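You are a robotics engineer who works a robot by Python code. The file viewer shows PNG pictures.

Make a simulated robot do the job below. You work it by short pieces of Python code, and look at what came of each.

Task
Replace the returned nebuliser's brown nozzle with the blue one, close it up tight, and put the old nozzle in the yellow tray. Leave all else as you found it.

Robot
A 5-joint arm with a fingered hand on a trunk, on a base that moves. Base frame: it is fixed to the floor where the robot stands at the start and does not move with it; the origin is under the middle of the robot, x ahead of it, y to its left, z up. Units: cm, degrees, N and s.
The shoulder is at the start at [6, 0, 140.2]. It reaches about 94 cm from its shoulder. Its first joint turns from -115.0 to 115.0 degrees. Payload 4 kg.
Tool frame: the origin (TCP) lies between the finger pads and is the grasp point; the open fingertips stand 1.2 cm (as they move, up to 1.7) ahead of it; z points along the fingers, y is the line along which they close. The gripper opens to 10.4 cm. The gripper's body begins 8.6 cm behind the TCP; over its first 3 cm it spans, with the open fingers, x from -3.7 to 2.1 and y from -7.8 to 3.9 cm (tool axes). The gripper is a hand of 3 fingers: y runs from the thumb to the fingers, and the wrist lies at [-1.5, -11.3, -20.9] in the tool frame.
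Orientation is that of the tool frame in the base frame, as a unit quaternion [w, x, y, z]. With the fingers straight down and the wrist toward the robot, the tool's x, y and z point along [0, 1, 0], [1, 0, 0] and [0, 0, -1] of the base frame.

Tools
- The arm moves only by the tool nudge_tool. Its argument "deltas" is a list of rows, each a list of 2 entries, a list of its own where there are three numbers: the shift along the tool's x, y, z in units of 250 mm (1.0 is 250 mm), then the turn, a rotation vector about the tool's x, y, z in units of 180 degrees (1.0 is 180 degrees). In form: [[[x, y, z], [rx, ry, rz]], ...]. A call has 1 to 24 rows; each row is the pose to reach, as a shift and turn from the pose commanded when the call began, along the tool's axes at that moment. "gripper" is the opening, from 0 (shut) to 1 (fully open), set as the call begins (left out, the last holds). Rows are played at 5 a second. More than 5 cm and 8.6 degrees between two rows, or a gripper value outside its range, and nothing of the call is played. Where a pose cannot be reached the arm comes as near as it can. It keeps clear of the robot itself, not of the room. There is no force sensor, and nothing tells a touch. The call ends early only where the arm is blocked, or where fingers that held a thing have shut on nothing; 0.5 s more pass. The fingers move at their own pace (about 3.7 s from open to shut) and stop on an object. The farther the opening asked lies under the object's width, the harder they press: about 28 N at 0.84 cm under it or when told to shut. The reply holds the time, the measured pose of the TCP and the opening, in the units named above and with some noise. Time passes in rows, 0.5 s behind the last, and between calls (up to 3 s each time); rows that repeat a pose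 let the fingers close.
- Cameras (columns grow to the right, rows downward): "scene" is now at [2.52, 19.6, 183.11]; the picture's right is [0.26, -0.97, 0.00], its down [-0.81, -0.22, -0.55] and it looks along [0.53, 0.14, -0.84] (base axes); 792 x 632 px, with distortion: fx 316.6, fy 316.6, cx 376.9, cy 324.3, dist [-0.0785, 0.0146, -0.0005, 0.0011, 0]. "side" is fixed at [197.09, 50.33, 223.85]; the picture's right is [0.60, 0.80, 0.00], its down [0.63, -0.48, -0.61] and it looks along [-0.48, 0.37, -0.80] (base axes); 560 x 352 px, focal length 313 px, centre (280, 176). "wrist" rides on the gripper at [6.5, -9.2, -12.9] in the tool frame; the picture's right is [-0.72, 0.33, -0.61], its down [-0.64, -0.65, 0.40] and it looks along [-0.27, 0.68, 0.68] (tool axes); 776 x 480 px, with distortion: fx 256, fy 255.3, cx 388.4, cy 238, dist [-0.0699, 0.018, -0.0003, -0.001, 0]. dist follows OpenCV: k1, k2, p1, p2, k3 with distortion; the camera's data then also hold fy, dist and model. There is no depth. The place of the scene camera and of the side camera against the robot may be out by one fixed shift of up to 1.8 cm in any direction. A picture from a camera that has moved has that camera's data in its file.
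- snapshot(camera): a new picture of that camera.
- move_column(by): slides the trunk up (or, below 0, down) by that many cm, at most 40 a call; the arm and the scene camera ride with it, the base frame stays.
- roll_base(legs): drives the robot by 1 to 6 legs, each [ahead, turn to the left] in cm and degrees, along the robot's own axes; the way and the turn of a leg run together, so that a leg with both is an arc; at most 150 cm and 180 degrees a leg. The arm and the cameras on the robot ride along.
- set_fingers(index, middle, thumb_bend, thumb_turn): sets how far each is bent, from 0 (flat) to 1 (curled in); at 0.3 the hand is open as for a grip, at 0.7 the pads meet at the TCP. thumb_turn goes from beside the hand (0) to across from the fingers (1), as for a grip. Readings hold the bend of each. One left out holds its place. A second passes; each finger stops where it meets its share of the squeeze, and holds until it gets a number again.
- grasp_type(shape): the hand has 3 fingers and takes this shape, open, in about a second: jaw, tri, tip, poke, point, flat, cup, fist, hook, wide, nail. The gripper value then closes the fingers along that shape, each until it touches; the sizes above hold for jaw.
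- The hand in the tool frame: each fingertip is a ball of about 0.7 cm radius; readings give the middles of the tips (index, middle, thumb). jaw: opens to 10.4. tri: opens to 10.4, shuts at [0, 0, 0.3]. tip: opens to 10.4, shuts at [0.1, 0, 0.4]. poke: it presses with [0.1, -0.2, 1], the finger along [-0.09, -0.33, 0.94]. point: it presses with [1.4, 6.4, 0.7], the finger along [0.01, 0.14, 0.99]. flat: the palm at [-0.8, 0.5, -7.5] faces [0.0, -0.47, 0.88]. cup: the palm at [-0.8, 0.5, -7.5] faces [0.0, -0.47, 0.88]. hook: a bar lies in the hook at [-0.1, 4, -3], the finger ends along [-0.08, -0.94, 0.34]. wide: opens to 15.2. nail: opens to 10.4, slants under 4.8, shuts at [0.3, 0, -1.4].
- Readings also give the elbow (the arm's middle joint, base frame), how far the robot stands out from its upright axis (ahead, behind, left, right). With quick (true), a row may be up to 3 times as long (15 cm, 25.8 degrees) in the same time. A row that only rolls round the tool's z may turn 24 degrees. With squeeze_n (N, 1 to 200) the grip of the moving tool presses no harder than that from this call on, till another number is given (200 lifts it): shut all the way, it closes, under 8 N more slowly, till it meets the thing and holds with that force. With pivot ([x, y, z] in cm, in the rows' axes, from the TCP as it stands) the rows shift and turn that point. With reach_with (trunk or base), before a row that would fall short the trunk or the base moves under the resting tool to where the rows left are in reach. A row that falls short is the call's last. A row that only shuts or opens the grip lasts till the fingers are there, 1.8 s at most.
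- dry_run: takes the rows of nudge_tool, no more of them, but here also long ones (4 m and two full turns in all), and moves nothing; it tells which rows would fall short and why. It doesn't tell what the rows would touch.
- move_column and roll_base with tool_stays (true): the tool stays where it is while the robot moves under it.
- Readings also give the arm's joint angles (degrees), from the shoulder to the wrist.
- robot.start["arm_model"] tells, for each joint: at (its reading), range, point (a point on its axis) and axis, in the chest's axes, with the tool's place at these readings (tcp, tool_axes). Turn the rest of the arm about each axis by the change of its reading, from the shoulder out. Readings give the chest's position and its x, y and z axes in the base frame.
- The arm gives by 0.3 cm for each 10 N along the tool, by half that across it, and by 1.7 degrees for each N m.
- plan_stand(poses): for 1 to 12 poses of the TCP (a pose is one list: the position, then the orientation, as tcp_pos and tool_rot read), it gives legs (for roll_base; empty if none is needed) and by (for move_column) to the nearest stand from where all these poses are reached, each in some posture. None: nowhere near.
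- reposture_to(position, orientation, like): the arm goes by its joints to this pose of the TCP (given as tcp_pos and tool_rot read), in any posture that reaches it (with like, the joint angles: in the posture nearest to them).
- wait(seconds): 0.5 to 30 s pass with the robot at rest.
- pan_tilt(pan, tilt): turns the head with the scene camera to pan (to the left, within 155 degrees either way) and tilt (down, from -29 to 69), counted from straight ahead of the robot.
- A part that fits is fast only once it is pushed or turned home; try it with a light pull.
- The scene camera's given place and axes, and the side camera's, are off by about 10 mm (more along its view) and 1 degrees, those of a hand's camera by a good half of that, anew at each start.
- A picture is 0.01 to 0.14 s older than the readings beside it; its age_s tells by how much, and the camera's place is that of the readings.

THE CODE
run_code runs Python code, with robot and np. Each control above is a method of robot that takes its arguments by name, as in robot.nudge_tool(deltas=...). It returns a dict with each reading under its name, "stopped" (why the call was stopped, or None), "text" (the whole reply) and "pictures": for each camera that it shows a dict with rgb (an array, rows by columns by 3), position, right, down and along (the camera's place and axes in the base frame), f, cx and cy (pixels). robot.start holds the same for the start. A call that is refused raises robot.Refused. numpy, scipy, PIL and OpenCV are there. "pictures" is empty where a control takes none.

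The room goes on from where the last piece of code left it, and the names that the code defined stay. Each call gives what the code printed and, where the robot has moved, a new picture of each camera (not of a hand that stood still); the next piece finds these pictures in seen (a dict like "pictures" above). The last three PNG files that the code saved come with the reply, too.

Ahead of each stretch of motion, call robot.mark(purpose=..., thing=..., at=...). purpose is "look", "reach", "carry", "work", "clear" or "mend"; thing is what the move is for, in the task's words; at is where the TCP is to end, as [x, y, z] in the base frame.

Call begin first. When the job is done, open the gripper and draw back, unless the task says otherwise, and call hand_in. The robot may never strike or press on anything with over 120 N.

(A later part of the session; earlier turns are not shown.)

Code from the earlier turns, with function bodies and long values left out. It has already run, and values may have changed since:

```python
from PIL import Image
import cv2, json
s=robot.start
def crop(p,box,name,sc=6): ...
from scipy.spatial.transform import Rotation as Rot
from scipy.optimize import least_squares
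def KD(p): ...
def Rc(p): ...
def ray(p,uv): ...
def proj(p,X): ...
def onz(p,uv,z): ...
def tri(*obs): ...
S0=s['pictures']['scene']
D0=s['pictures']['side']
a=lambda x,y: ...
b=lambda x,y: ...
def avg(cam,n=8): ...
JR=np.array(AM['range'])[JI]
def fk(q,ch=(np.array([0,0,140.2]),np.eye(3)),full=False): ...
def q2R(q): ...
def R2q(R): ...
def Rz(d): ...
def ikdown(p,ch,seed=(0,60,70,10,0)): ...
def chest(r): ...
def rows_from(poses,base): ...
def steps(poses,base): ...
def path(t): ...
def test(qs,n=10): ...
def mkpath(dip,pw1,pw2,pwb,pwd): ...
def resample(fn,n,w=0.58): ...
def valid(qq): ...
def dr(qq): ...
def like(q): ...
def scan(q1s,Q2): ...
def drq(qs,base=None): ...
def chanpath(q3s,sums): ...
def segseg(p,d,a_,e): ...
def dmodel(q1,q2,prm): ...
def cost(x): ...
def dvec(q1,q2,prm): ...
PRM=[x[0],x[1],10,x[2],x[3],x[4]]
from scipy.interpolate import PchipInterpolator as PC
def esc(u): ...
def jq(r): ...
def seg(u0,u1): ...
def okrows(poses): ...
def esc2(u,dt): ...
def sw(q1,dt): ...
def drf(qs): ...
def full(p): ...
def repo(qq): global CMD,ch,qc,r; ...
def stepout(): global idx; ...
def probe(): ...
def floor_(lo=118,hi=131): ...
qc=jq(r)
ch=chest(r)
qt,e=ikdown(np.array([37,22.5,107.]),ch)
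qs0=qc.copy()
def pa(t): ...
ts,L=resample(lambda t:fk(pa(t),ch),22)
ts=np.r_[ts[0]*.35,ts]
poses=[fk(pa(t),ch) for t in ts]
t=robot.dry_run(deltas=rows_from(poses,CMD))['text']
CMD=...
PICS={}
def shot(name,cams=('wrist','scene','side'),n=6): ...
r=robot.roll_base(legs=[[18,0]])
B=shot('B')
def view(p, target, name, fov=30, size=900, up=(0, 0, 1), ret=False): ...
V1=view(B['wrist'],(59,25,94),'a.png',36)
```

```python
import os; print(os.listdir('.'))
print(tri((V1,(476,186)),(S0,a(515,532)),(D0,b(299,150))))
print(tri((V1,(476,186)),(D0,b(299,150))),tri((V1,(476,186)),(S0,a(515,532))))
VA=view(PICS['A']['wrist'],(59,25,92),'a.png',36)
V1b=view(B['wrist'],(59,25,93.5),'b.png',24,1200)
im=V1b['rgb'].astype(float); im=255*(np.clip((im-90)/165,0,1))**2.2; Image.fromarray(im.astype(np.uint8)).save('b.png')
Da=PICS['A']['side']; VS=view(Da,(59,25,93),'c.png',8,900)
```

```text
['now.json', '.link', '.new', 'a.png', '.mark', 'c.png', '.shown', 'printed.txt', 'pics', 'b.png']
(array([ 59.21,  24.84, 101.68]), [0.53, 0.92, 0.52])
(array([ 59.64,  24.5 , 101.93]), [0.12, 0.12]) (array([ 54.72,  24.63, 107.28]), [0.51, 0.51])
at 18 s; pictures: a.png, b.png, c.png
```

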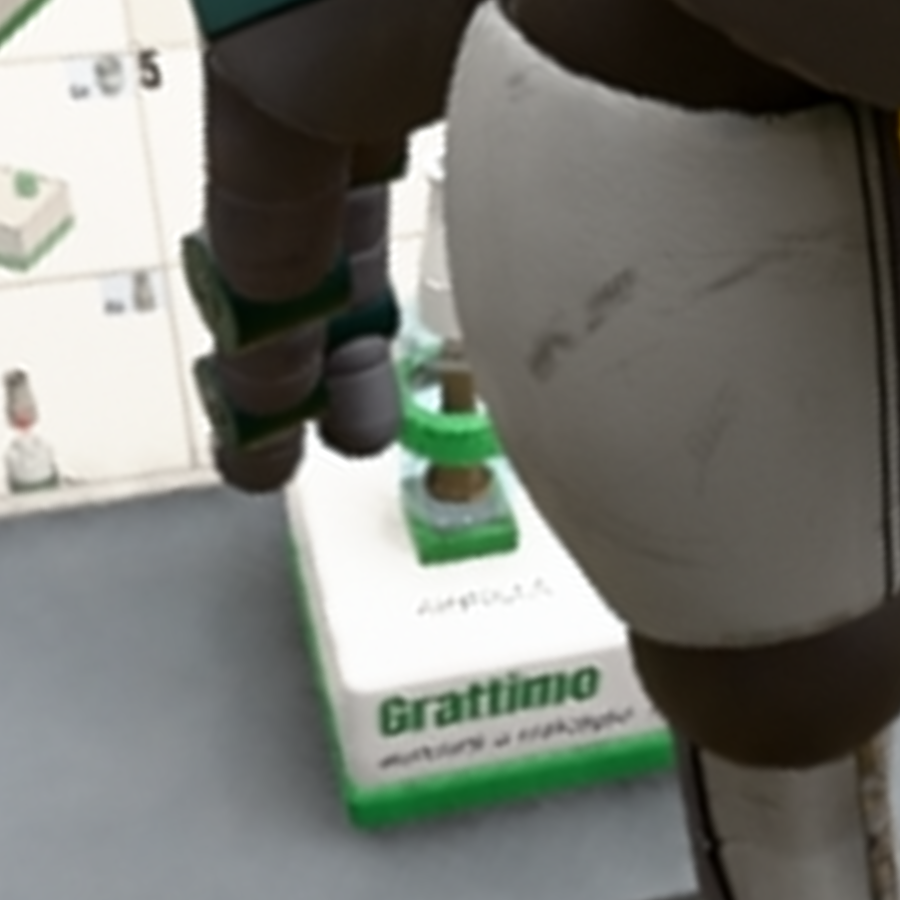

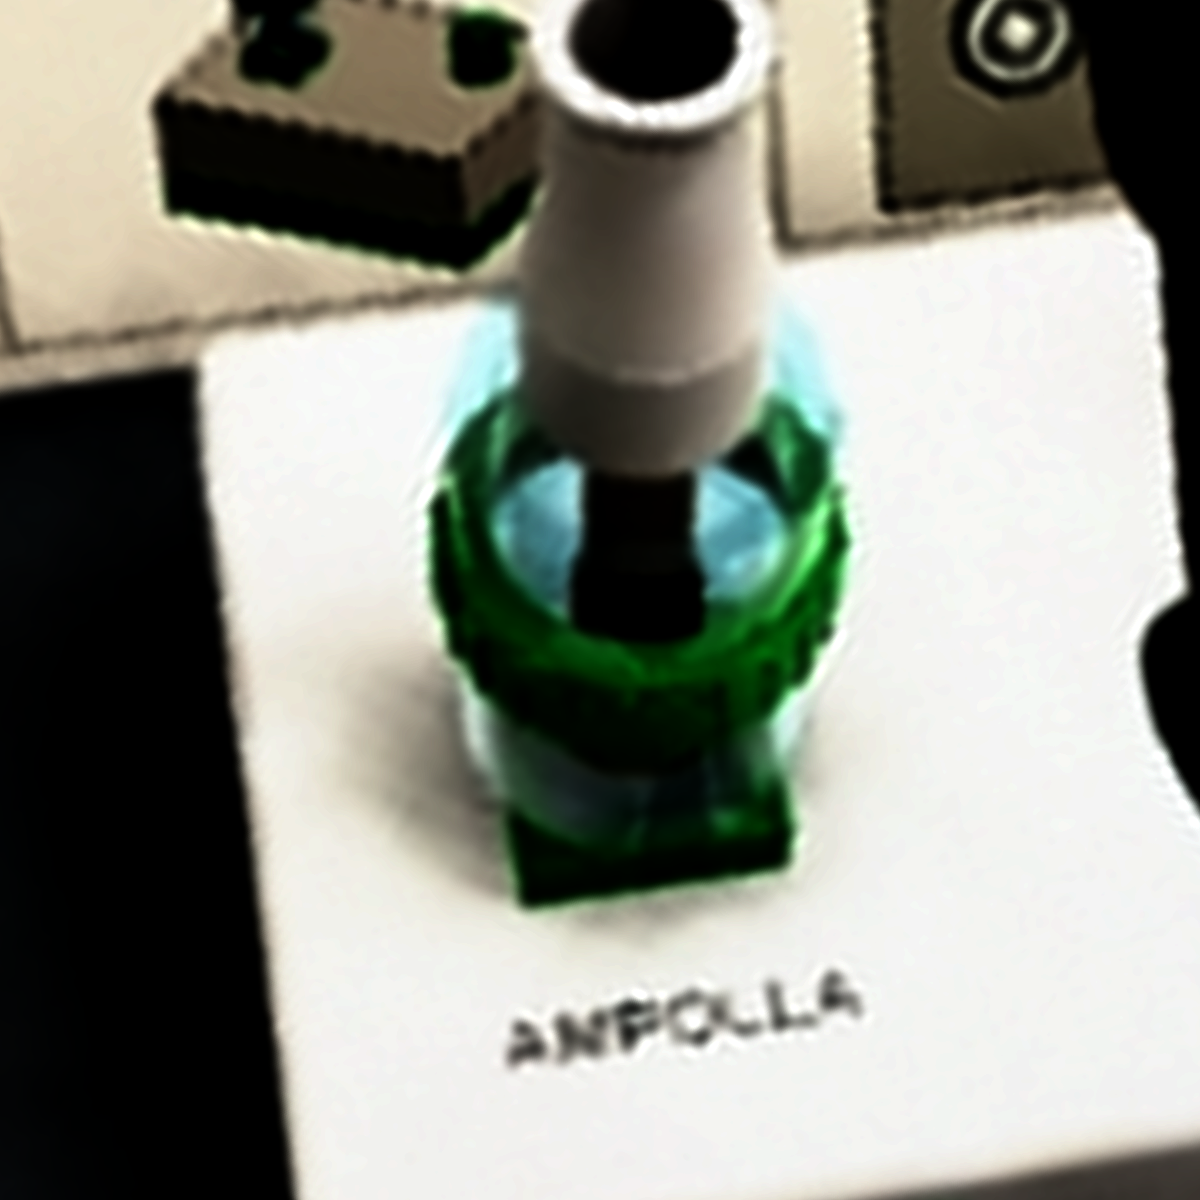

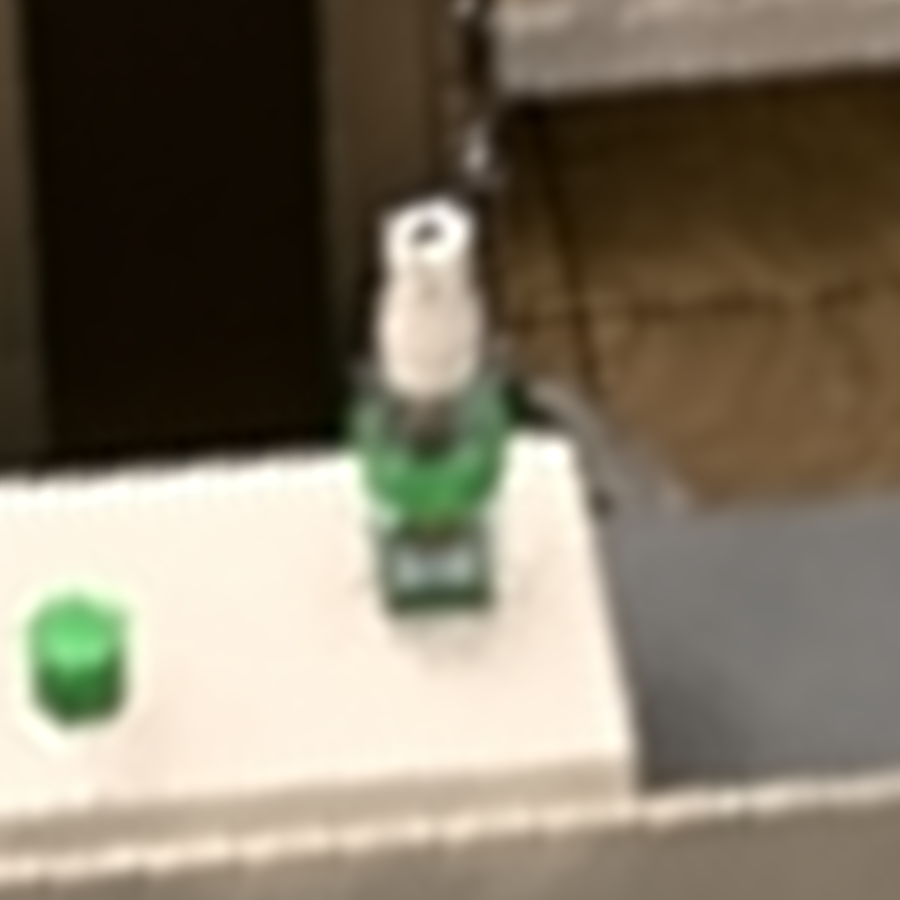

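```python
fs=sorted(os.listdir('pics'));print(len(fs),fs[:12],fs[-6:])
im=Image.open('pics/'+[f for f in fs if 'wrist' in f][0]);print(im.size,im.info)
for k in ['A','B']:
    p=PICS[k]['wrist'];rr=PICS[k]['r'];R=q2R(rr['tool_rot']);print(p['position'],R.T@(p['position']-rr['tcp_pos']),(R.T@Rc(p)).T.round(4).tolist())
ps=[robot.snapshot(camera='wrist')['pictures']['wrist'] for i in range(4)]
for p in ps: print(p['position'].tolist(),p['along'].tolist())
```

```text
288 ['000_scene.json', '000_scene.png', '000_side.json', '000_side.png', '000_wrist.json', '000_wrist.png', '001_scene.json', '001_scene.png', '001_side.json', '001_side.png', '001_wrist.json', '001_wrist.png'] ['995_scene.json', '995_scene.png', '995_side.json', '995_side.png', '995_wrist.json', '995_wrist.png']
Traceback (most recent call last):
  File "code39", line 3, in <module>
    im=Image.open('pics/'+[f for f in fs if 'wrist' in f][0]);print(im.size,im.info)
PIL.UnidentifiedImageError: cannot identify image file 'pics/000_wrist.json'
at 18 s; pictures: none, as the robot has not moved
```

```python
def loadpics(cam):
    out=[]
    for f in sorted([f for f in os.listdir('pics') if f.endswith(cam+'.json')],key=lambda f:int(f.split('_')[0])):
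        j=json.load(open('pics/'+f)); j={k:(np.array(v) if isinstance(v,list) else v) for k,v in j.items()}
        j['rgb']=np.array(Image.open('pics/'+f[:-4]+'png').convert('RGB')); j['id']=int(f.split('_')[0]); out.append(j)
    return out
W=loadpics('wrist'); print({k:v for k,v in W[0].items() if k!='rgb'})
def group(W):
    G=[]
    for w in W:
        if G and np.linalg.norm(w['position']-G[-1][-1]['position'])<.3 and np.linalg.norm(w['along']-G[-1][-1]['along'])<.01: G[-1].append(w)
        else: G.append([w])
    return G
G=group(W)
for g in G: print([w['id'] for w in g],g[0]['position'],np.std([w['position'] for w in g],0).round(3).tolist(),np.std([w['along'] for w in g],0).round(4).tolist())
for k in ['A','B']:
    p=PICS[k]['wrist'];rr=PICS[k]['r'];R=q2R(rr['tool_rot']);print(p['position'],R.T@(p['position']-rr['tcp_pos']),(R.T@Rc(p)).T.round(4).tolist())
p=s['pictures']['wrist'];R=q2R(s['tool_rot']);print(p['position'],R.T@(p['position']-s['tcp_pos']),(R.T@Rc(p)).T.round(4).tolist())
```

```text
{'position': array([ 16.92,  21.48, 110.82]), 'right': array([-0.85, -0.53,  0.08]), 'down': array([-0.47,  0.81,  0.35]), 'along': array([-0.25,  0.26, -0.93]), 'f': 256.0, 'cx': 388.4, 'cy': 238.0, 'fy': 255.3, 'dist': array([-0.07,  0.02, -0.  , -0.  ,  0.  ]), 'model': 'radial', 'age_s': 0.049, 'id': 0}
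[0, 1, 11, 13, 25, 34, 96, 280, 284, 467, 650, 779] [ 16.92  21.48 110.82] [0.0, 0.0, 0.0] [0.0, 0.0, 0.0]
[788, 797, 816] [ 15.82  21.15 108.69] [0.0, 0.0, 0.0] [0.0, 0.0, 0.0]
[818, 828, 850] [ 13.93  20.55 104.73] [0.0, 0.0, 0.0] [0.0, 0.0, 0.0]
[861, 886] [ 12.72  19.79 102.12] [0.005, 0.005, 0.005] [0.0, 0.0, 0.0]
[888, 892, 917] [15.97 -3.34 71.84] [0.0, 0.0, 0.0] [0.0, 0.0, 0.0]
[946, 963, 979, 995, 1002, 1008] [16.37 -2.88 72.14] [0.011, 0.097, 0.062] [0.0007, 0.0006, 0.0008]
[1018] [16.39 -2.83 71.55] [0.0, 0.0, 0.0] [0.0, 0.0, 0.0]
[1041] [16.63 -3.41 71.62] [0.0, 0.0, 0.0] [0.0, 0.0, 0.0]
[1044, 1045, 1046, 1047, 1048, 1049, 1050] [ 25.43  22.85 120.19] [0.0, 0.0, 0.0] [0.0, 0.0, 0.0]
[1064, 1065, 1066, 1067, 1068, 1069, 1082] [ 42.95  22.94 120.24] [0.0, 0.0, 0.0] [0.0, 0.0, 0.0]
[ 25.43  22.85 120.19] [  6.55  -9.24 -13.04] [[-0.7189, 0.3285, -0.6126], [-0.6417, -0.6522, 0.4034], [-0.267, 0.6832, 0.6797]]
[ 42.95  22.94 120.24] [  6.46  -9.11 -12.99] [[-0.7175, 0.3257, -0.6156], [-0.6413, -0.6538, 0.4016], [-0.2717, 0.6829, 0.6781]]
[ 16.92  21.48 110.82] [  6.54  -9.36 -13.01] [[-0.7198, 0.3257, -0.6131], [-0.6398, -0.6538, 0.4039], [-0.2693, 0.6829, 0.679]]
at 18 s; pictures: none, as the robot has not moved
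```

```python
def gavg(g):
    p=dict(g[0]); gg=[w for w in g if np.linalg.norm(w['position']-g[0]['position'])<.02]; p['rgb']=np.mean([w['rgb'] for w in gg],0); return p
WV=[gavg(g) for g in G]
MR=Rot.from_matrix(np.array([[-0.7187,0.3266,-0.6138],[-0.6409,-0.6533,0.4030],[-0.2693,0.683,0.6789]]).T).as_matrix(); MP=np.array([6.5,-9.22,-12.94])
def toolpose(p):
    R=Rot.from_matrix(Rc(p)).as_matrix()@MR.T; return p['position']-R@MP,R
hm=np.full((480,776),255,np.uint8)
cv2.fillPoly(hm,[np.array([(312,400),(315,365),(345,330),(385,305),(405,262),(382,225),(415,190),(470,162),(600,180),(690,222),(776,200),(776,480),(615,480),(610,435),(540,395),(500,320),(430,365),(385,395),(340,408)])],0)
def undist(p,uv):
    K,D=KD(p); return cv2.undistortPointsIter(np.array(uv,float).reshape(-1,1,2),K,D,None,None,(3,50,1e-9))[:,0]
def rays(p,uv):
    x=undist(p,uv);d=np.c_[x,np.ones(len(x))]@Rc(p).T;return d/np.linalg.norm(d,axis=1)[:,None]
def gray(p): return cv2.cvtColor(np.clip(p['rgb'],0,255).astype(np.uint8),cv2.COLOR_RGB2GRAY)
def planemap(pi,pj,uv,pl):
    d=rays(pi,uv);n,c=pl;t=(c-n@pi['position'])/(d@n);t=np.where((t>0)&(t<600),t,600);X=pi['position']+d*t[:,None]
    cc=(X-pj['position'])@Rc(pj);ok=(cc[:,2]>0)&(np.linalg.norm(cc[:,:2],axis=1)<2.1*cc[:,2])
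    K,D=KD(pj);x=cc[:,:2]/cc[:,2:];r2=(x**2).sum(1,keepdims=True);xy=x[:,:1]*x[:,1:]
    xd=x*(1+D[0]*r2+D[1]*r2**2)+np.c_[2*D[2]*xy+D[3]*(r2+2*x[:,:1]**2),D[2]*(r2+2*x[:,1:]**2)+2*D[3]*xy]
    u=xd*[K[0,0],K[1,1]]+K[:2,2];u[~ok]=-100;return u
def match(pi,pj,pl,mi=None,mj=None,hw=7,sr=14,nmax=250,thr=.85):
    gi=gray(pi);H,Wd=gi.shape;uv=np.stack(np.meshgrid(np.arange(Wd),np.arange(H)),-1).reshape(-1,2)
    m=planemap(pi,pj,uv,pl).reshape(H,Wd,2).astype(np.float32);gj0=gray(pj)
    gj=cv2.remap(gj0,m[...,0],m[...,1],cv2.INTER_CUBIC);vj=cv2.remap(mj if mj is not None else np.full(gj0.shape,255,np.uint8),m[...,0],m[...,1],cv2.INTER_NEAREST)
    mk=vj if mi is None else vj&mi; mk=mk.copy();mk[[0,-1]]=0;mk[:,[0,-1]]=0;mk=cv2.erode(mk,np.ones((2*(hw+3)+1,)*2,np.uint8))
    c=cv2.goodFeaturesToTrack(gi,nmax,.01,8,mask=mk,blockSize=7);A=[];Bq=[]
    for x,y in (c[:,0].astype(int) if c is not None else []):
        if min(x,y,Wd-1-x,H-1-y)<hw+sr: continue
        cc=cv2.matchTemplate(gj[y-hw-sr:y+hw+sr+1,x-hw-sr:x+hw+sr+1],gi[y-hw:y+hw+1,x-hw:x+hw+1],cv2.TM_CCOEFF_NORMED)
        iy,ix=np.unravel_index(cc.argmax(),cc.shape);v=cc[iy,ix]
        if v<thr or min(ix,iy)==0 or max(ix,iy)==2*sr: continue
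        c2=cc.copy();c2[max(iy-2,0):iy+3,max(ix-2,0):ix+3]=0
        if c2.max()>v-.06: continue
        dx=.5*(cc[iy,ix-1]-cc[iy,ix+1])/(cc[iy,ix-1]-2*v+cc[iy,ix+1]);dy=.5*(cc[iy-1,ix]-cc[iy+1,ix])/(cc[iy-1,ix]-2*v+cc[iy+1,ix])
        A.append((x,y));Bq.append((x+ix-sr+dx,y+iy-sr+dy))
    if not A: return np.zeros((0,2)),np.zeros((0,2))
    return np.array(A,float),planemap(pi,pj,np.array(Bq),pl)
Z=np.array([0,0,1.]);MT=[]
for i,j,z in [(0,1,0),(0,2,0),(0,3,0),(1,2,0),(1,3,0),(2,3,0),(3,4,0),(0,4,0),(4,5,0),(0,8,0),(2,8,0),(3,8,0),(0,9,0),(8,9,0),(8,9,79),(8,9,90),(0,8,79),(4,8,0)]:
    A_,B_=match(WV[i],WV[j],(Z,z),hm,hm);print(i,j,z,len(A_),end='; ')
    if len(A_):MT.append((WV[i],WV[j],A_,B_))
crop(B['wrist'],(370,190,460,270),'a.png',10);crop(B['wrist'],(305,320,395,410),'b.png',10)
```

```text
0 1 0 157; 0 2 0 160; 0 3 0 158; 1 2 0 164; 1 3 0 157; 2 3 0 180; 3 4 0 94; 0 4 0 11; 4 5 0 207; 0 8 0 99; 2 8 0 126; 3 8 0 145; 0 9 0 44; 8 9 0 124; 8 9 79 140; 8 9 90 130; 0 8 79 5; 4 8 0 44;
at 18 s; pictures: a.png, b.png
```

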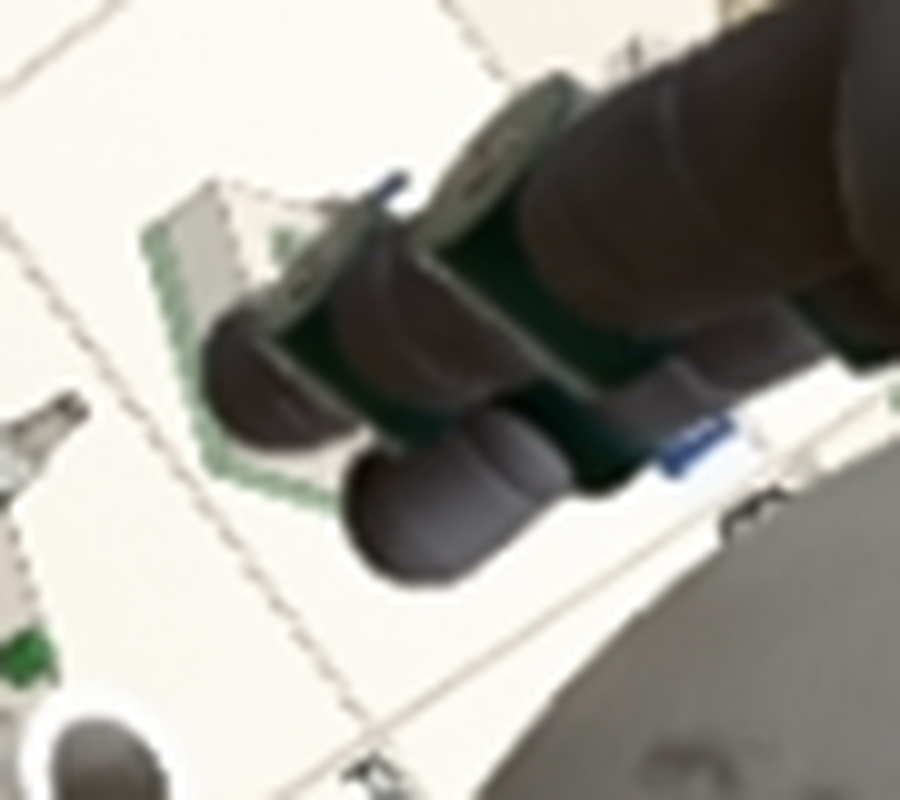

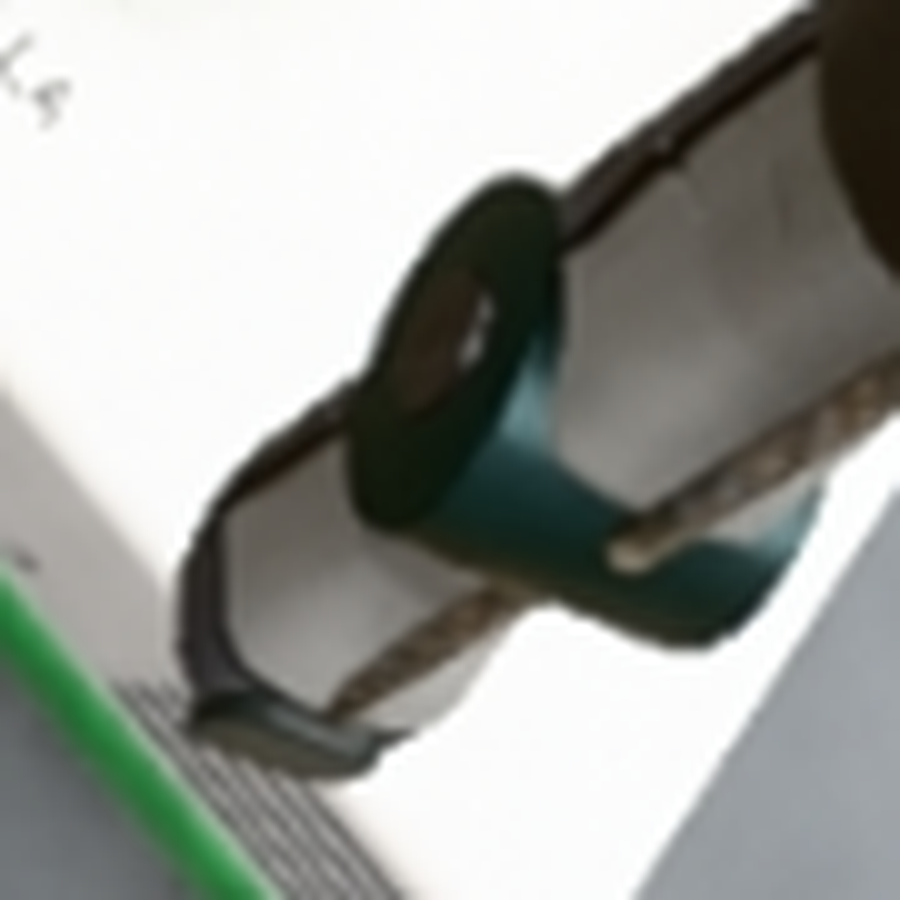

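```python
def fixw(p,x=None):
    x=XW if x is None else x
    P,R=toolpose(p);o=dict(p);Rn=R@Rot.from_rotvec(np.radians(x[3:6])).as_matrix()@MR
    o['position']=P+R@(MP+x[:3]);o['right'],o['down'],o['along']=Rn.T;o['tp']=(P,R);return o
TIPS=[(np.array([0.61,5.76,0.32]),(398.0,226.7),1),(np.array([-1.1,5.88,0.44]),(411.7,239.8),1),(np.array([-0.03,-5.92,0.17]),(335.7,381.5),.6)]
def toolcam(x=None):
    p=dict(WV[0]);p['position']=MP;p['right'],p['down'],p['along']=MR.T;return fixw(p,x)
def epi(pi,pj,A_,B_):
    da,db=rays(pi,A_),rays(pj,B_);t=pj['position']-pi['position'];t/=np.linalg.norm(t)
    na=np.cross(t,da);nb=np.cross(t,db)
    return 256*(na*db).sum(1)/np.sqrt((na**2).sum(1)+(nb**2).sum(1))
def resw(x,tips=True):
    o=[epi(fixw(pi,x),fixw(pj,x),A_,B_)*.5 for pi,pj,A_,B_ in MT if np.linalg.norm(pi['position']-pj['position'])>2]
    tc=toolcam(x)
    if tips:o+=[np.tile((proj(tc,X)[0]-uv)*w*.4,6) for X,uv,w in TIPS]
    return np.r_[np.concatenate(o),x*.4]
for tips in [False,True]:
    so=least_squares(resw,np.zeros(6),loss='cauchy',f_scale=.25,args=(tips,));XW=so.x
    print(XW,np.median(np.abs(so.fun))*2,np.sqrt(np.diag(np.linalg.inv(so.jac.T@so.jac)))*.2,[ (proj(toolcam(),X)[0]-uv) for X,uv,w in TIPS])
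print(np.median(np.abs(resw(np.zeros(6))))*2)
print([round(float(np.median(np.abs(epi(fixw(pi),fixw(pj),A_,B_)))),2) for pi,pj,A_,B_ in MT])
WA,WB=fixw(WV[8]),fixw(WV[9])
VA=view(WA,(59,25,92),'a.png',30,1200);VB=view(WB,(59,25,93),'b.png',36,1200)
```

```text
[-0.04 -0.11  0.13  0.05 -0.27  0.26] 0.18850823036905828 [0.09 0.06 0.12 0.04 0.04 0.03] [array([ 2.55, -0.01]), array([ 2.7 , -0.11]), array([ 9.08, -6.24])]
[-0.21 -0.02 -0.03  0.12 -0.21  0.24] 0.1901133406251011 [0.02 0.03 0.03 0.02 0.02 0.03] [array([-0.16,  0.12]), array([0.09, 0.  ]), array([ 4.66, -6.15])]
0.38503480523256384
[0.24, 0.18, 0.26, 0.4, 0.15, 0.32, 0.3, 0.06, 0.1, 0.14, 0.11, 0.18, 0.16, 0.1, 0.12, 0.11, 3.63, 0.05]
at 18 s; pictures: a.png, b.png
```

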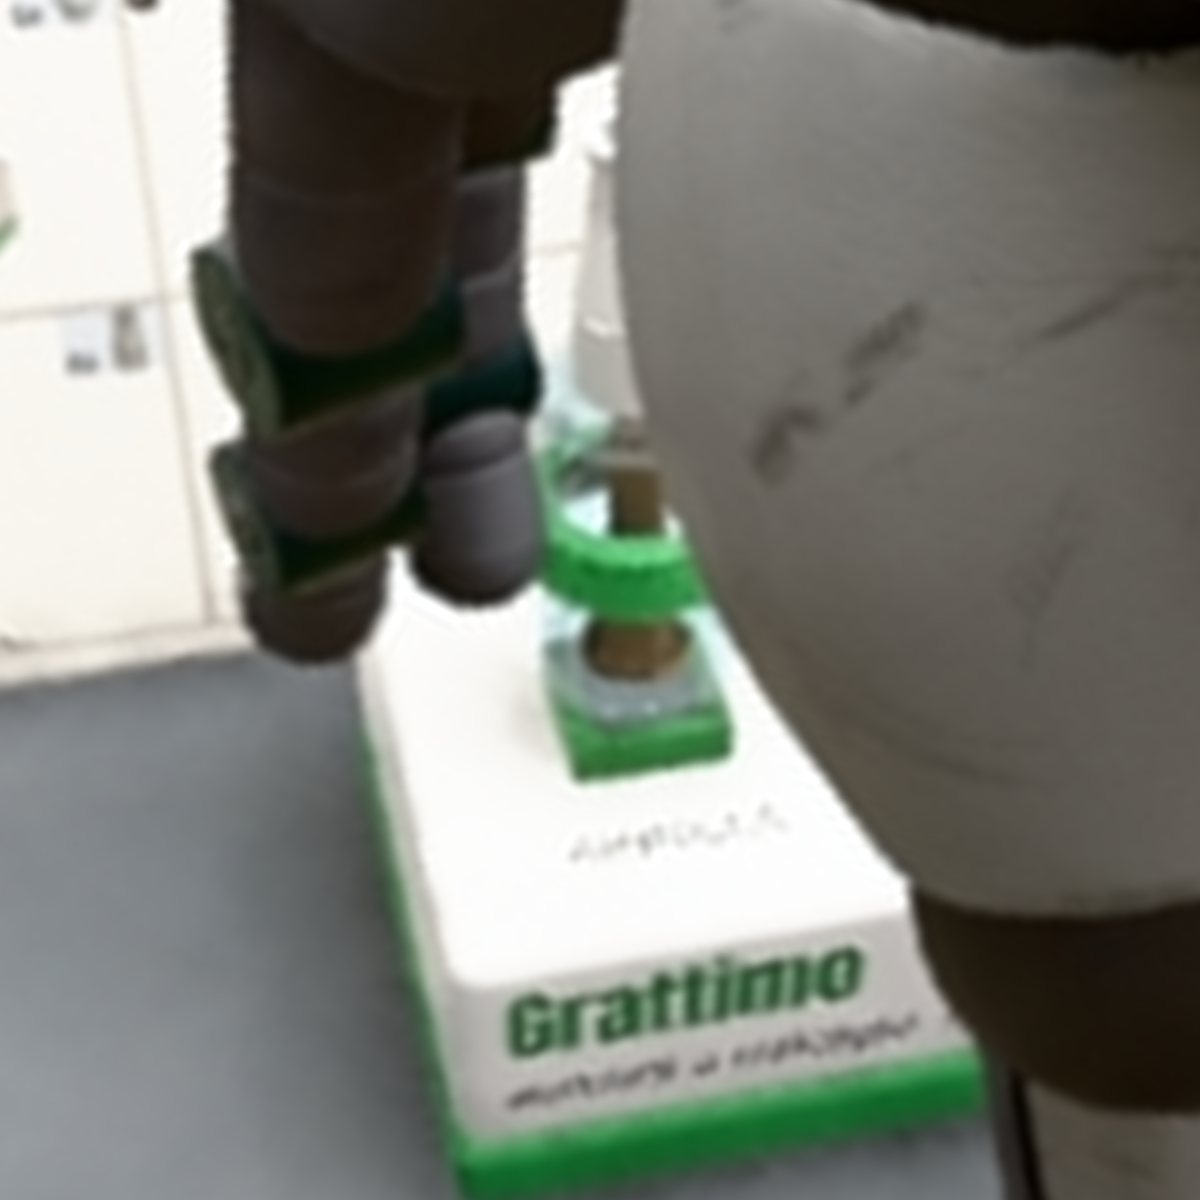

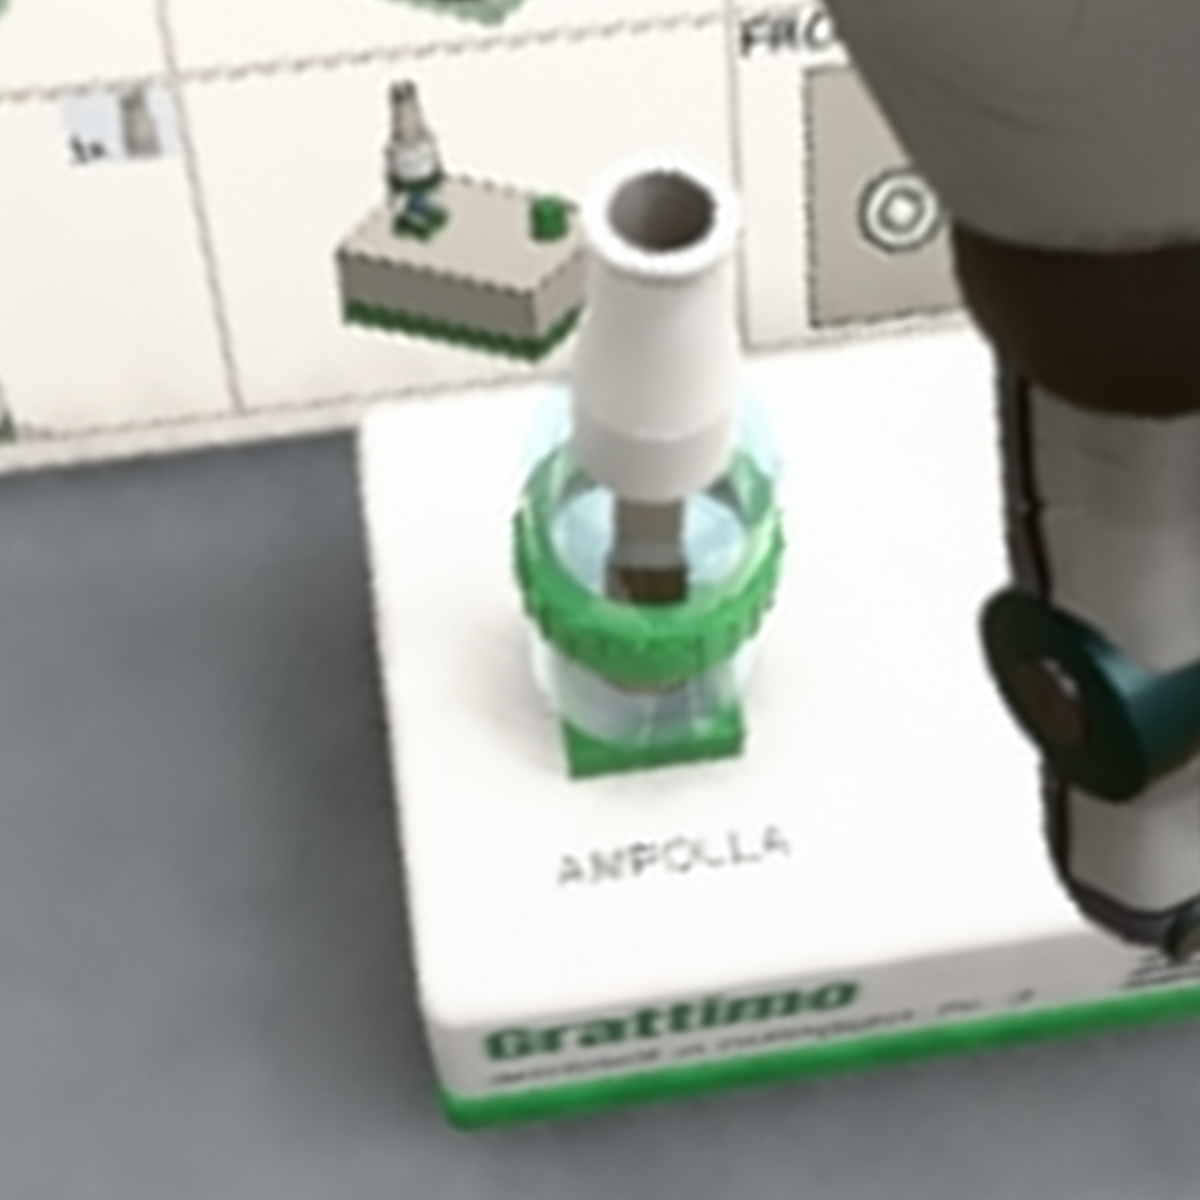

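```python
for n,u,v in [('socket FL bot',(574,782),(570,779)),('socket FR bot',(730,755),(744,752)),('socket FR top',(732,722),(745,724)),('o',(840,968),(833,997)),('G',(533,1026),(511,1050)),('A',(578,853),(572,870)),('lip L',(585,135),(583,215))]:
    print(n,*tri((VA,u),(VB,v)))
for pi,pj,A_,B_ in MT[14:16]:
    pi,pj=fixw(pi),fixw(pj)
    for u,v in zip(A_,B_):
        X,e=tri((pi,u),(pj,v))
        if e[0]<.05 and X[0]<70 and 70<X[2]<90: print(u,X)
VA2=view(WA,(81,0.4,81),'a.png',14,700);VB2=view(WB,(81,0.4,81),'b.png',16,700)
```

```text
socket FL bot [57.84 25.43 88.12] [0.02, 0.02]
socket FR bot [58.89 22.24 88.08] [0.07, 0.07]
socket FR top [59.14 22.26 88.78] [0.03, 0.03]
o [54.89 19.96 86.27] [0.01, 0.01]
G [53.03 25.86 86.26] [0.02, 0.02]
A [56.1  25.18 87.88] [0.06, 0.06]
lip L [ 59.78  25.32 101.7 ] [0.01, 0.01]
[234.  53.] [48.21 80.06 80.65]
[337. 135.] [66.89 60.75 80.16]
[311.  70.] [62.06 74.07 86.02]
[272.  53.] [58.11 84.7  80.2 ]
[264.  83.] [51.76 71.57 81.57]
[327. 131.] [64.42 61.76 80.06]
[260.  92.] [50.25 69.03 81.22]
[278.  98.] [53.83 68.18 81.3 ]
[320.  77.] [64.03 72.74 85.84]
at 18 s; pictures: a.png, b.png
```

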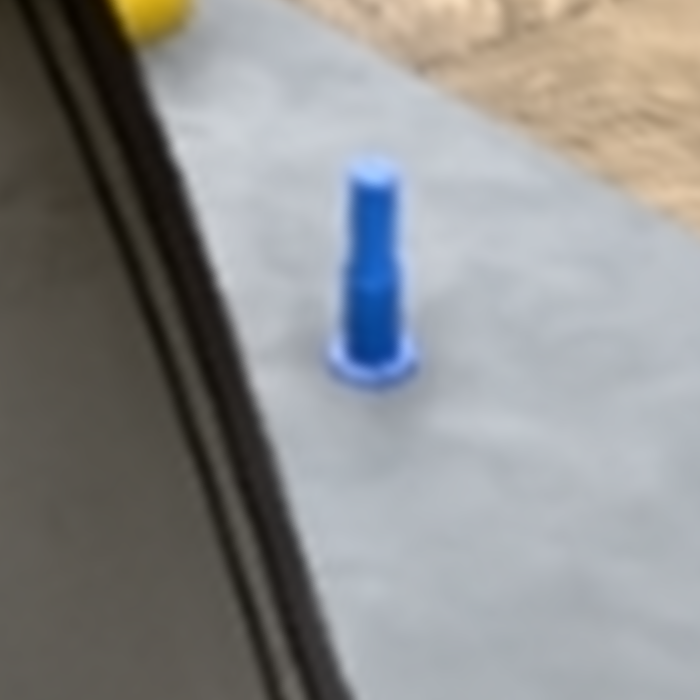

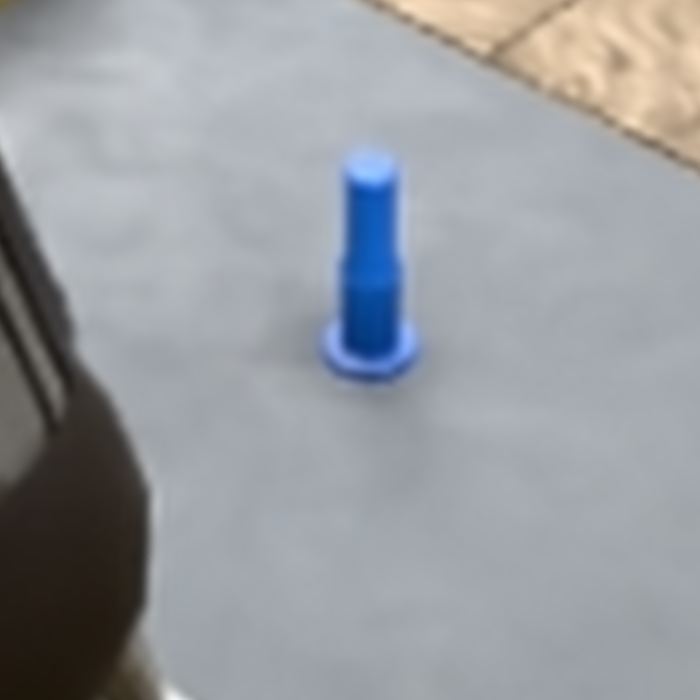

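```python
print('blue top',*tri((VA2,(373,172)),(VB2,(371,167))),'blue foot',*tri((VA2,(373,352)),(VB2,(371,340))))
AX=np.array([59.98,24.35])
def prof(p,uv,ax):
    o,d=ray(p,uv);t=((ax-o[:2])@d[:2])/(d[:2]@d[:2]);X=o+t*d;return round(float(np.cross(d[:2]/np.linalg.norm(d[:2]),X[:2]-ax)),2),round(float(X[2]),2)
def front(p,uv,ax,rad,sg=-1):
    o,d=ray(p,uv);w=o[:2]-ax;A=d[:2]@d[:2];Bq=w@d[:2];t=(-Bq+sg*np.sqrt(Bq*Bq-A*(w@w-rad*rad)))/A;return round(float(o[2]+t*d[2]),2)
for n,uv in [('hole c',(661,211)),('hole L',(607,211)),('hole R',(715,211)),('lip L',(583,213)),('lip R',(740,213)),('mouth L',(572,400)),('mouth R',(739,400)),('ring L',(513,530)),('ring R',(785,535)),('dome L',(518,470)),('dome R',(783,465)),('noz L',(616,520)),('noz R',(683,520)),('noz2 L',(606,580)),('noz2 R',(689,580)),('cup L',(533,670)),('cup R',(757,670))]: print(n,prof(VB,uv,AX))
for n,uv,rad in [('mouth bot',(654,501),1.3),('mouth kink',(655,438),1.3),('ring bot',(647,682),2.25),('ring top',(647,620),2.25),('ring inner top',(647,603),1.9)]: print(n,front(VB,uv,AX,rad))
for n,uv,rad in [('mouth bot',(635,418),1.3),('ring bot',(637,622),2.25),('ring top',(637,553),2.25),('ring inner top',(637,536),1.9),('foot',(637,680),1.1),('noz top',(637,467),.6),('cup bot',(637,727),1.7)]: print('A',n,front(VA,uv,AX,rad))
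for n,uv in [('foot L',(582,645)),('foot R',(692,645)),('noz L',(610,500)),('noz R',(663,500)),('ring L',(535,530))]: print('A',n,prof(VA,uv,AX))
BX=tri((VA2,(373,172)),(VB2,(371,167)))[0][:2]
for n,uv in [('top L',(346,172)),('top R',(397,172)),('step L',(340,268)),('step R',(402,268)),('foot L',(322,345)),('foot R',(419,345))]: print('blue',n,prof(VB2,uv,BX))
def rings(p,ax,lst,name,col=(255,0,0)):
    im=np.array(p['rgb']).astype(np.uint8).copy();th=np.linspace(0,2*np.pi,80)
    for rad,z in lst:
        uv=proj(p,np.c_[ax[0]+rad*np.cos(th),ax[1]+rad*np.sin(th),z+0*th]);cv2.polylines(im,[np.round(uv*8).astype(np.int32)],False,col,1,cv2.LINE_AA,3)
    Image.fromarray(im).save(name)
V=view(WB,onz(WB,(318,192),84),'a.png',12,800);V=view(WB,onz(WB,(367,240),84),'b.png',12,800);V=view(WB,onz(WB,(372,160),90),'c.png',20,1000)
```

```text
blue top [81.67 -0.51 85.62] [0.04, 0.04] blue foot [81.68 -0.55 80.33] [0.05, 0.05]
hole c (-0.03, 101.71)
hole L (0.69, 101.71)
hole R (-0.75, 101.78)
lip L (1.01, 101.69)
lip R (-1.08, 101.8)
mouth L (1.21, 97.56)
mouth R (-1.33, 97.74)
ring L (2.25, 94.15)
ring R (-2.34, 94.36)
dome L (2.1, 95.88)
dome R (-2.13, 96.31)
noz L (0.51, 94.15)
noz R (-0.62, 94.24)
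noz2 L (0.67, 92.2)
noz2 R (-0.8, 92.33)
cup L (2.07, 89.14)
cup R (-2.22, 89.57)
mouth bot 96.69
mouth kink 98.34
ring bot 92.58
ring top 94.69
ring inner top 94.63
A mouth bot 96.62
A ring bot 92.56
A ring top 94.24
A ring inner top 94.37
A foot 90.04
A noz top 94.99
A cup bot 89.31
A foot L (1.09, 90.02)
A foot R (-1.16, 90.07)
A noz L (0.52, 93.75)
A noz R (-0.51, 93.76)
A ring L (1.99, 93.07)
blue top L (0.54, 85.51)
blue top R (-0.62, 85.52)
blue step L (0.68, 82.67)
blue step R (-0.78, 82.68)
blue foot L (1.12, 80.25)
blue foot R (-1.22, 80.28)
at 18 s; pictures: a.png, b.png, c.png
```

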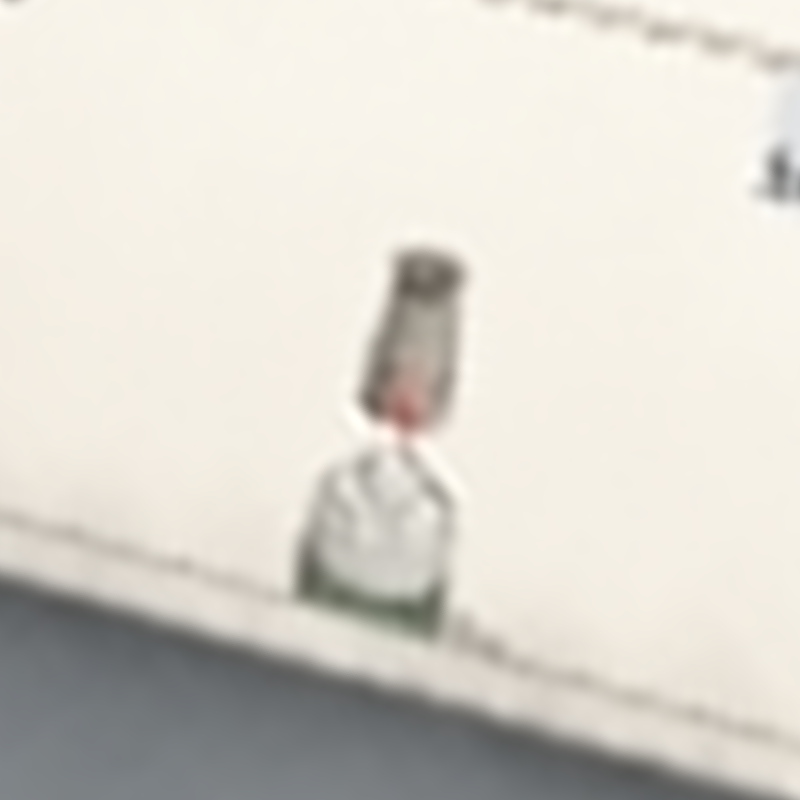

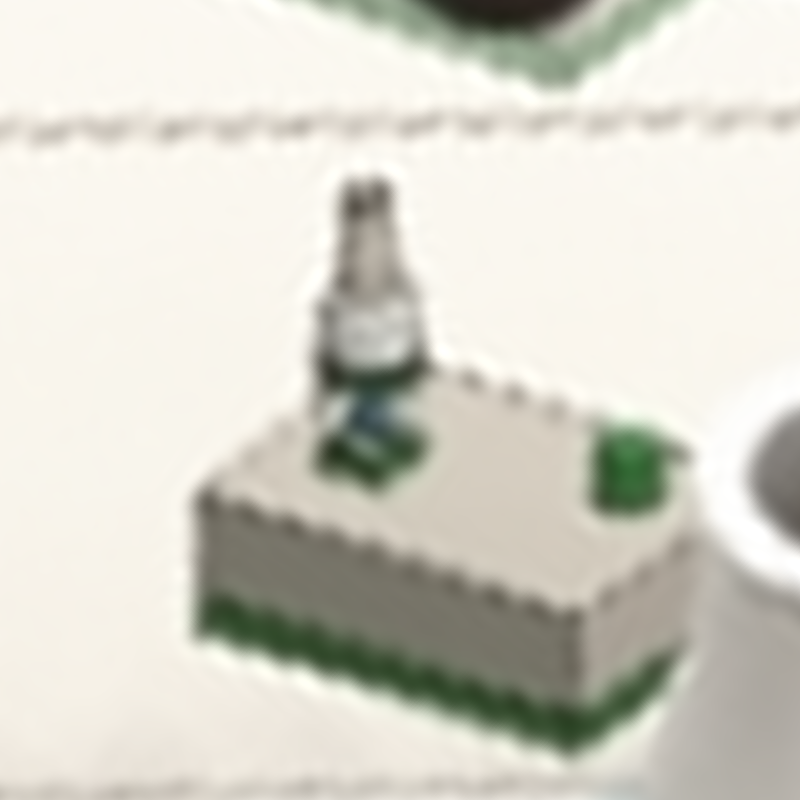

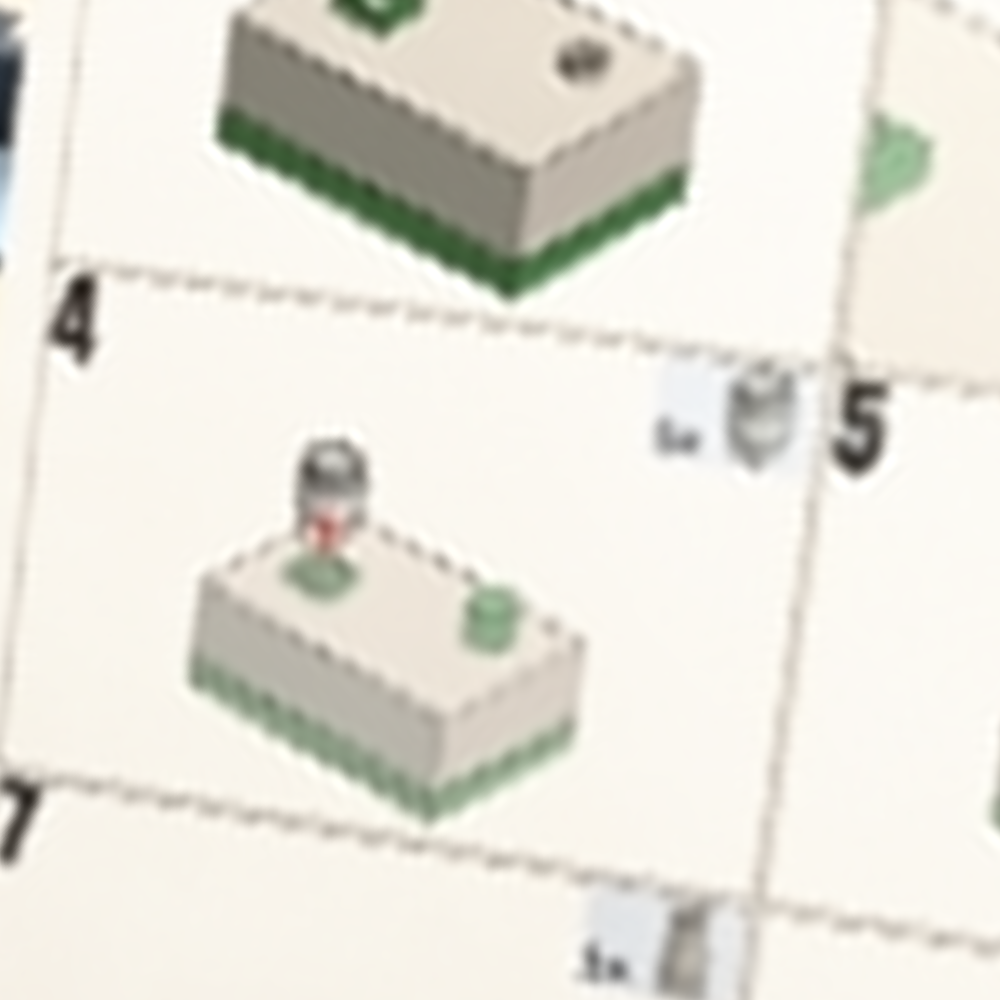

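```python
ch=chest(r); AX=np.array([60.0,24.3])
def now():
    p=robot.snapshot(camera='wrist')['pictures']['wrist']; return toolpose(p)
CMD=now(); P_,R_=fk(jq(r),ch); print(CMD[0],P_,np.degrees(Rot.from_matrix(CMD[1]@R_.T).as_rotvec()))
SD=ikdown(np.array([60,24.3,98]),ch)[0][1:4].sum(); print('sum for fingers down',SD)
def ik(X,c=(0,0,0),sg=None,q5=0.):
    sg=SD if sg is None else sg
    def Q(v): return np.array([v[0],v[1],v[2],sg-v[1]-v[2],q5])
    def f(v):
        P,R=fk(Q(v),ch); return P+R@np.array(c,float)-X
    so=least_squares(f,[-20,60,110],xtol=1e-10); assert np.linalg.norm(so.fun)<1e-3,('unreachable',X)
    qq=Q(so.x); assert np.all(qq>=JR[:,0]) and np.all(qq<=JR[:,1]),('limit',qq)
    return qq
def pose(X,c=(0,0,0),sg=None,q5=0.): return fk(ik(np.array(X,float),c,sg,q5),ch)
def err():
    P,R=now(); return P-CMD[0],np.degrees(Rot.from_matrix(R@CMD[1].T).as_rotvec())
def play(poses,dry=False,quiet=False,**kw):
    global r,CMD
    for k in range(0,len(poses),24):
        ps=poses[k:k+24]; rows=rows_from(ps,CMD)
        if dry:
            t=robot.dry_run(deltas=rows)['text']; assert t.startswith('every'),t
        r=robot.nudge_tool(deltas=rows,**kw); CMD=ps[-1]
        if r['stopped'] or 'out of reach' in r['text']:
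            print(r['text']); CMD=now(); return False
    if not quiet: print('t',r['clock'],'tcp',CMD[0],'err',*err(),'open',r['opening'],r['fingertips'],r['bend'],jq(r))
    return True
def ease(n): t=np.linspace(0,1,n+1)[1:]; return .35*t+.65*(3*t**2-2*t**3)
def curve(pts,n):
    pts=np.array(pts,float); d=np.r_[0,np.cumsum(np.linalg.norm(np.diff(pts[:,:3],axis=0),axis=1)**.7+1e-6)]
    return PC(d/d[-1],pts)(ease(n)) if len(pts)>2 else pts[0]+np.outer(ease(n),pts[1]-pts[0])
def at(c): return CMD[0]+CMD[1]@np.array(c,float)
CM=np.array([-.2,.05,0])
robot.mark(purpose='reach',thing='nebuliser mouthpiece',at=[60,24.3,98.2])
play([pose(X,CM) for X in curve([at(CM),[59.6,24.2,104.6],[*AX,101.5]],9)],dry=True,gripper=.5)
C=shot('C',('wrist',));WC=fixw(C['wrist']);VC=view(WC,(*AX,96),None,44,1100)
PROF=[(1.05,101.7),(1.27,96.67),(1.27,98.34),(2.25,92.57),(2.25,94.3)]
rings(VC,AX,PROF,'a.png');crop(C['wrist'],(325,225,445,365),'b.png',8)
```

```text
[ 54.27  22.76 107.34] [ 54.23  22.81 107.34] [-0.07  0.01  0.  ]
sum for fingers down 143.06821805599972
t 21.2 tcp [ 59.85  24.44 101.5 ] err [ 0.26 -0.02 -0.28] [ 0.05  0.17 -0.01] open 5.18 [[0.59, 3.23, 0.45], [-1.15, 3.19, 0.4], [-0.02, -3.37, 0.3]] [0.5, 0.5, 0.5, 1.0] [-31.7  50.8 129.3 -36.9  -0.1]
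at 21 s; pictures: scene, wrist, side, a.png, b.png
```

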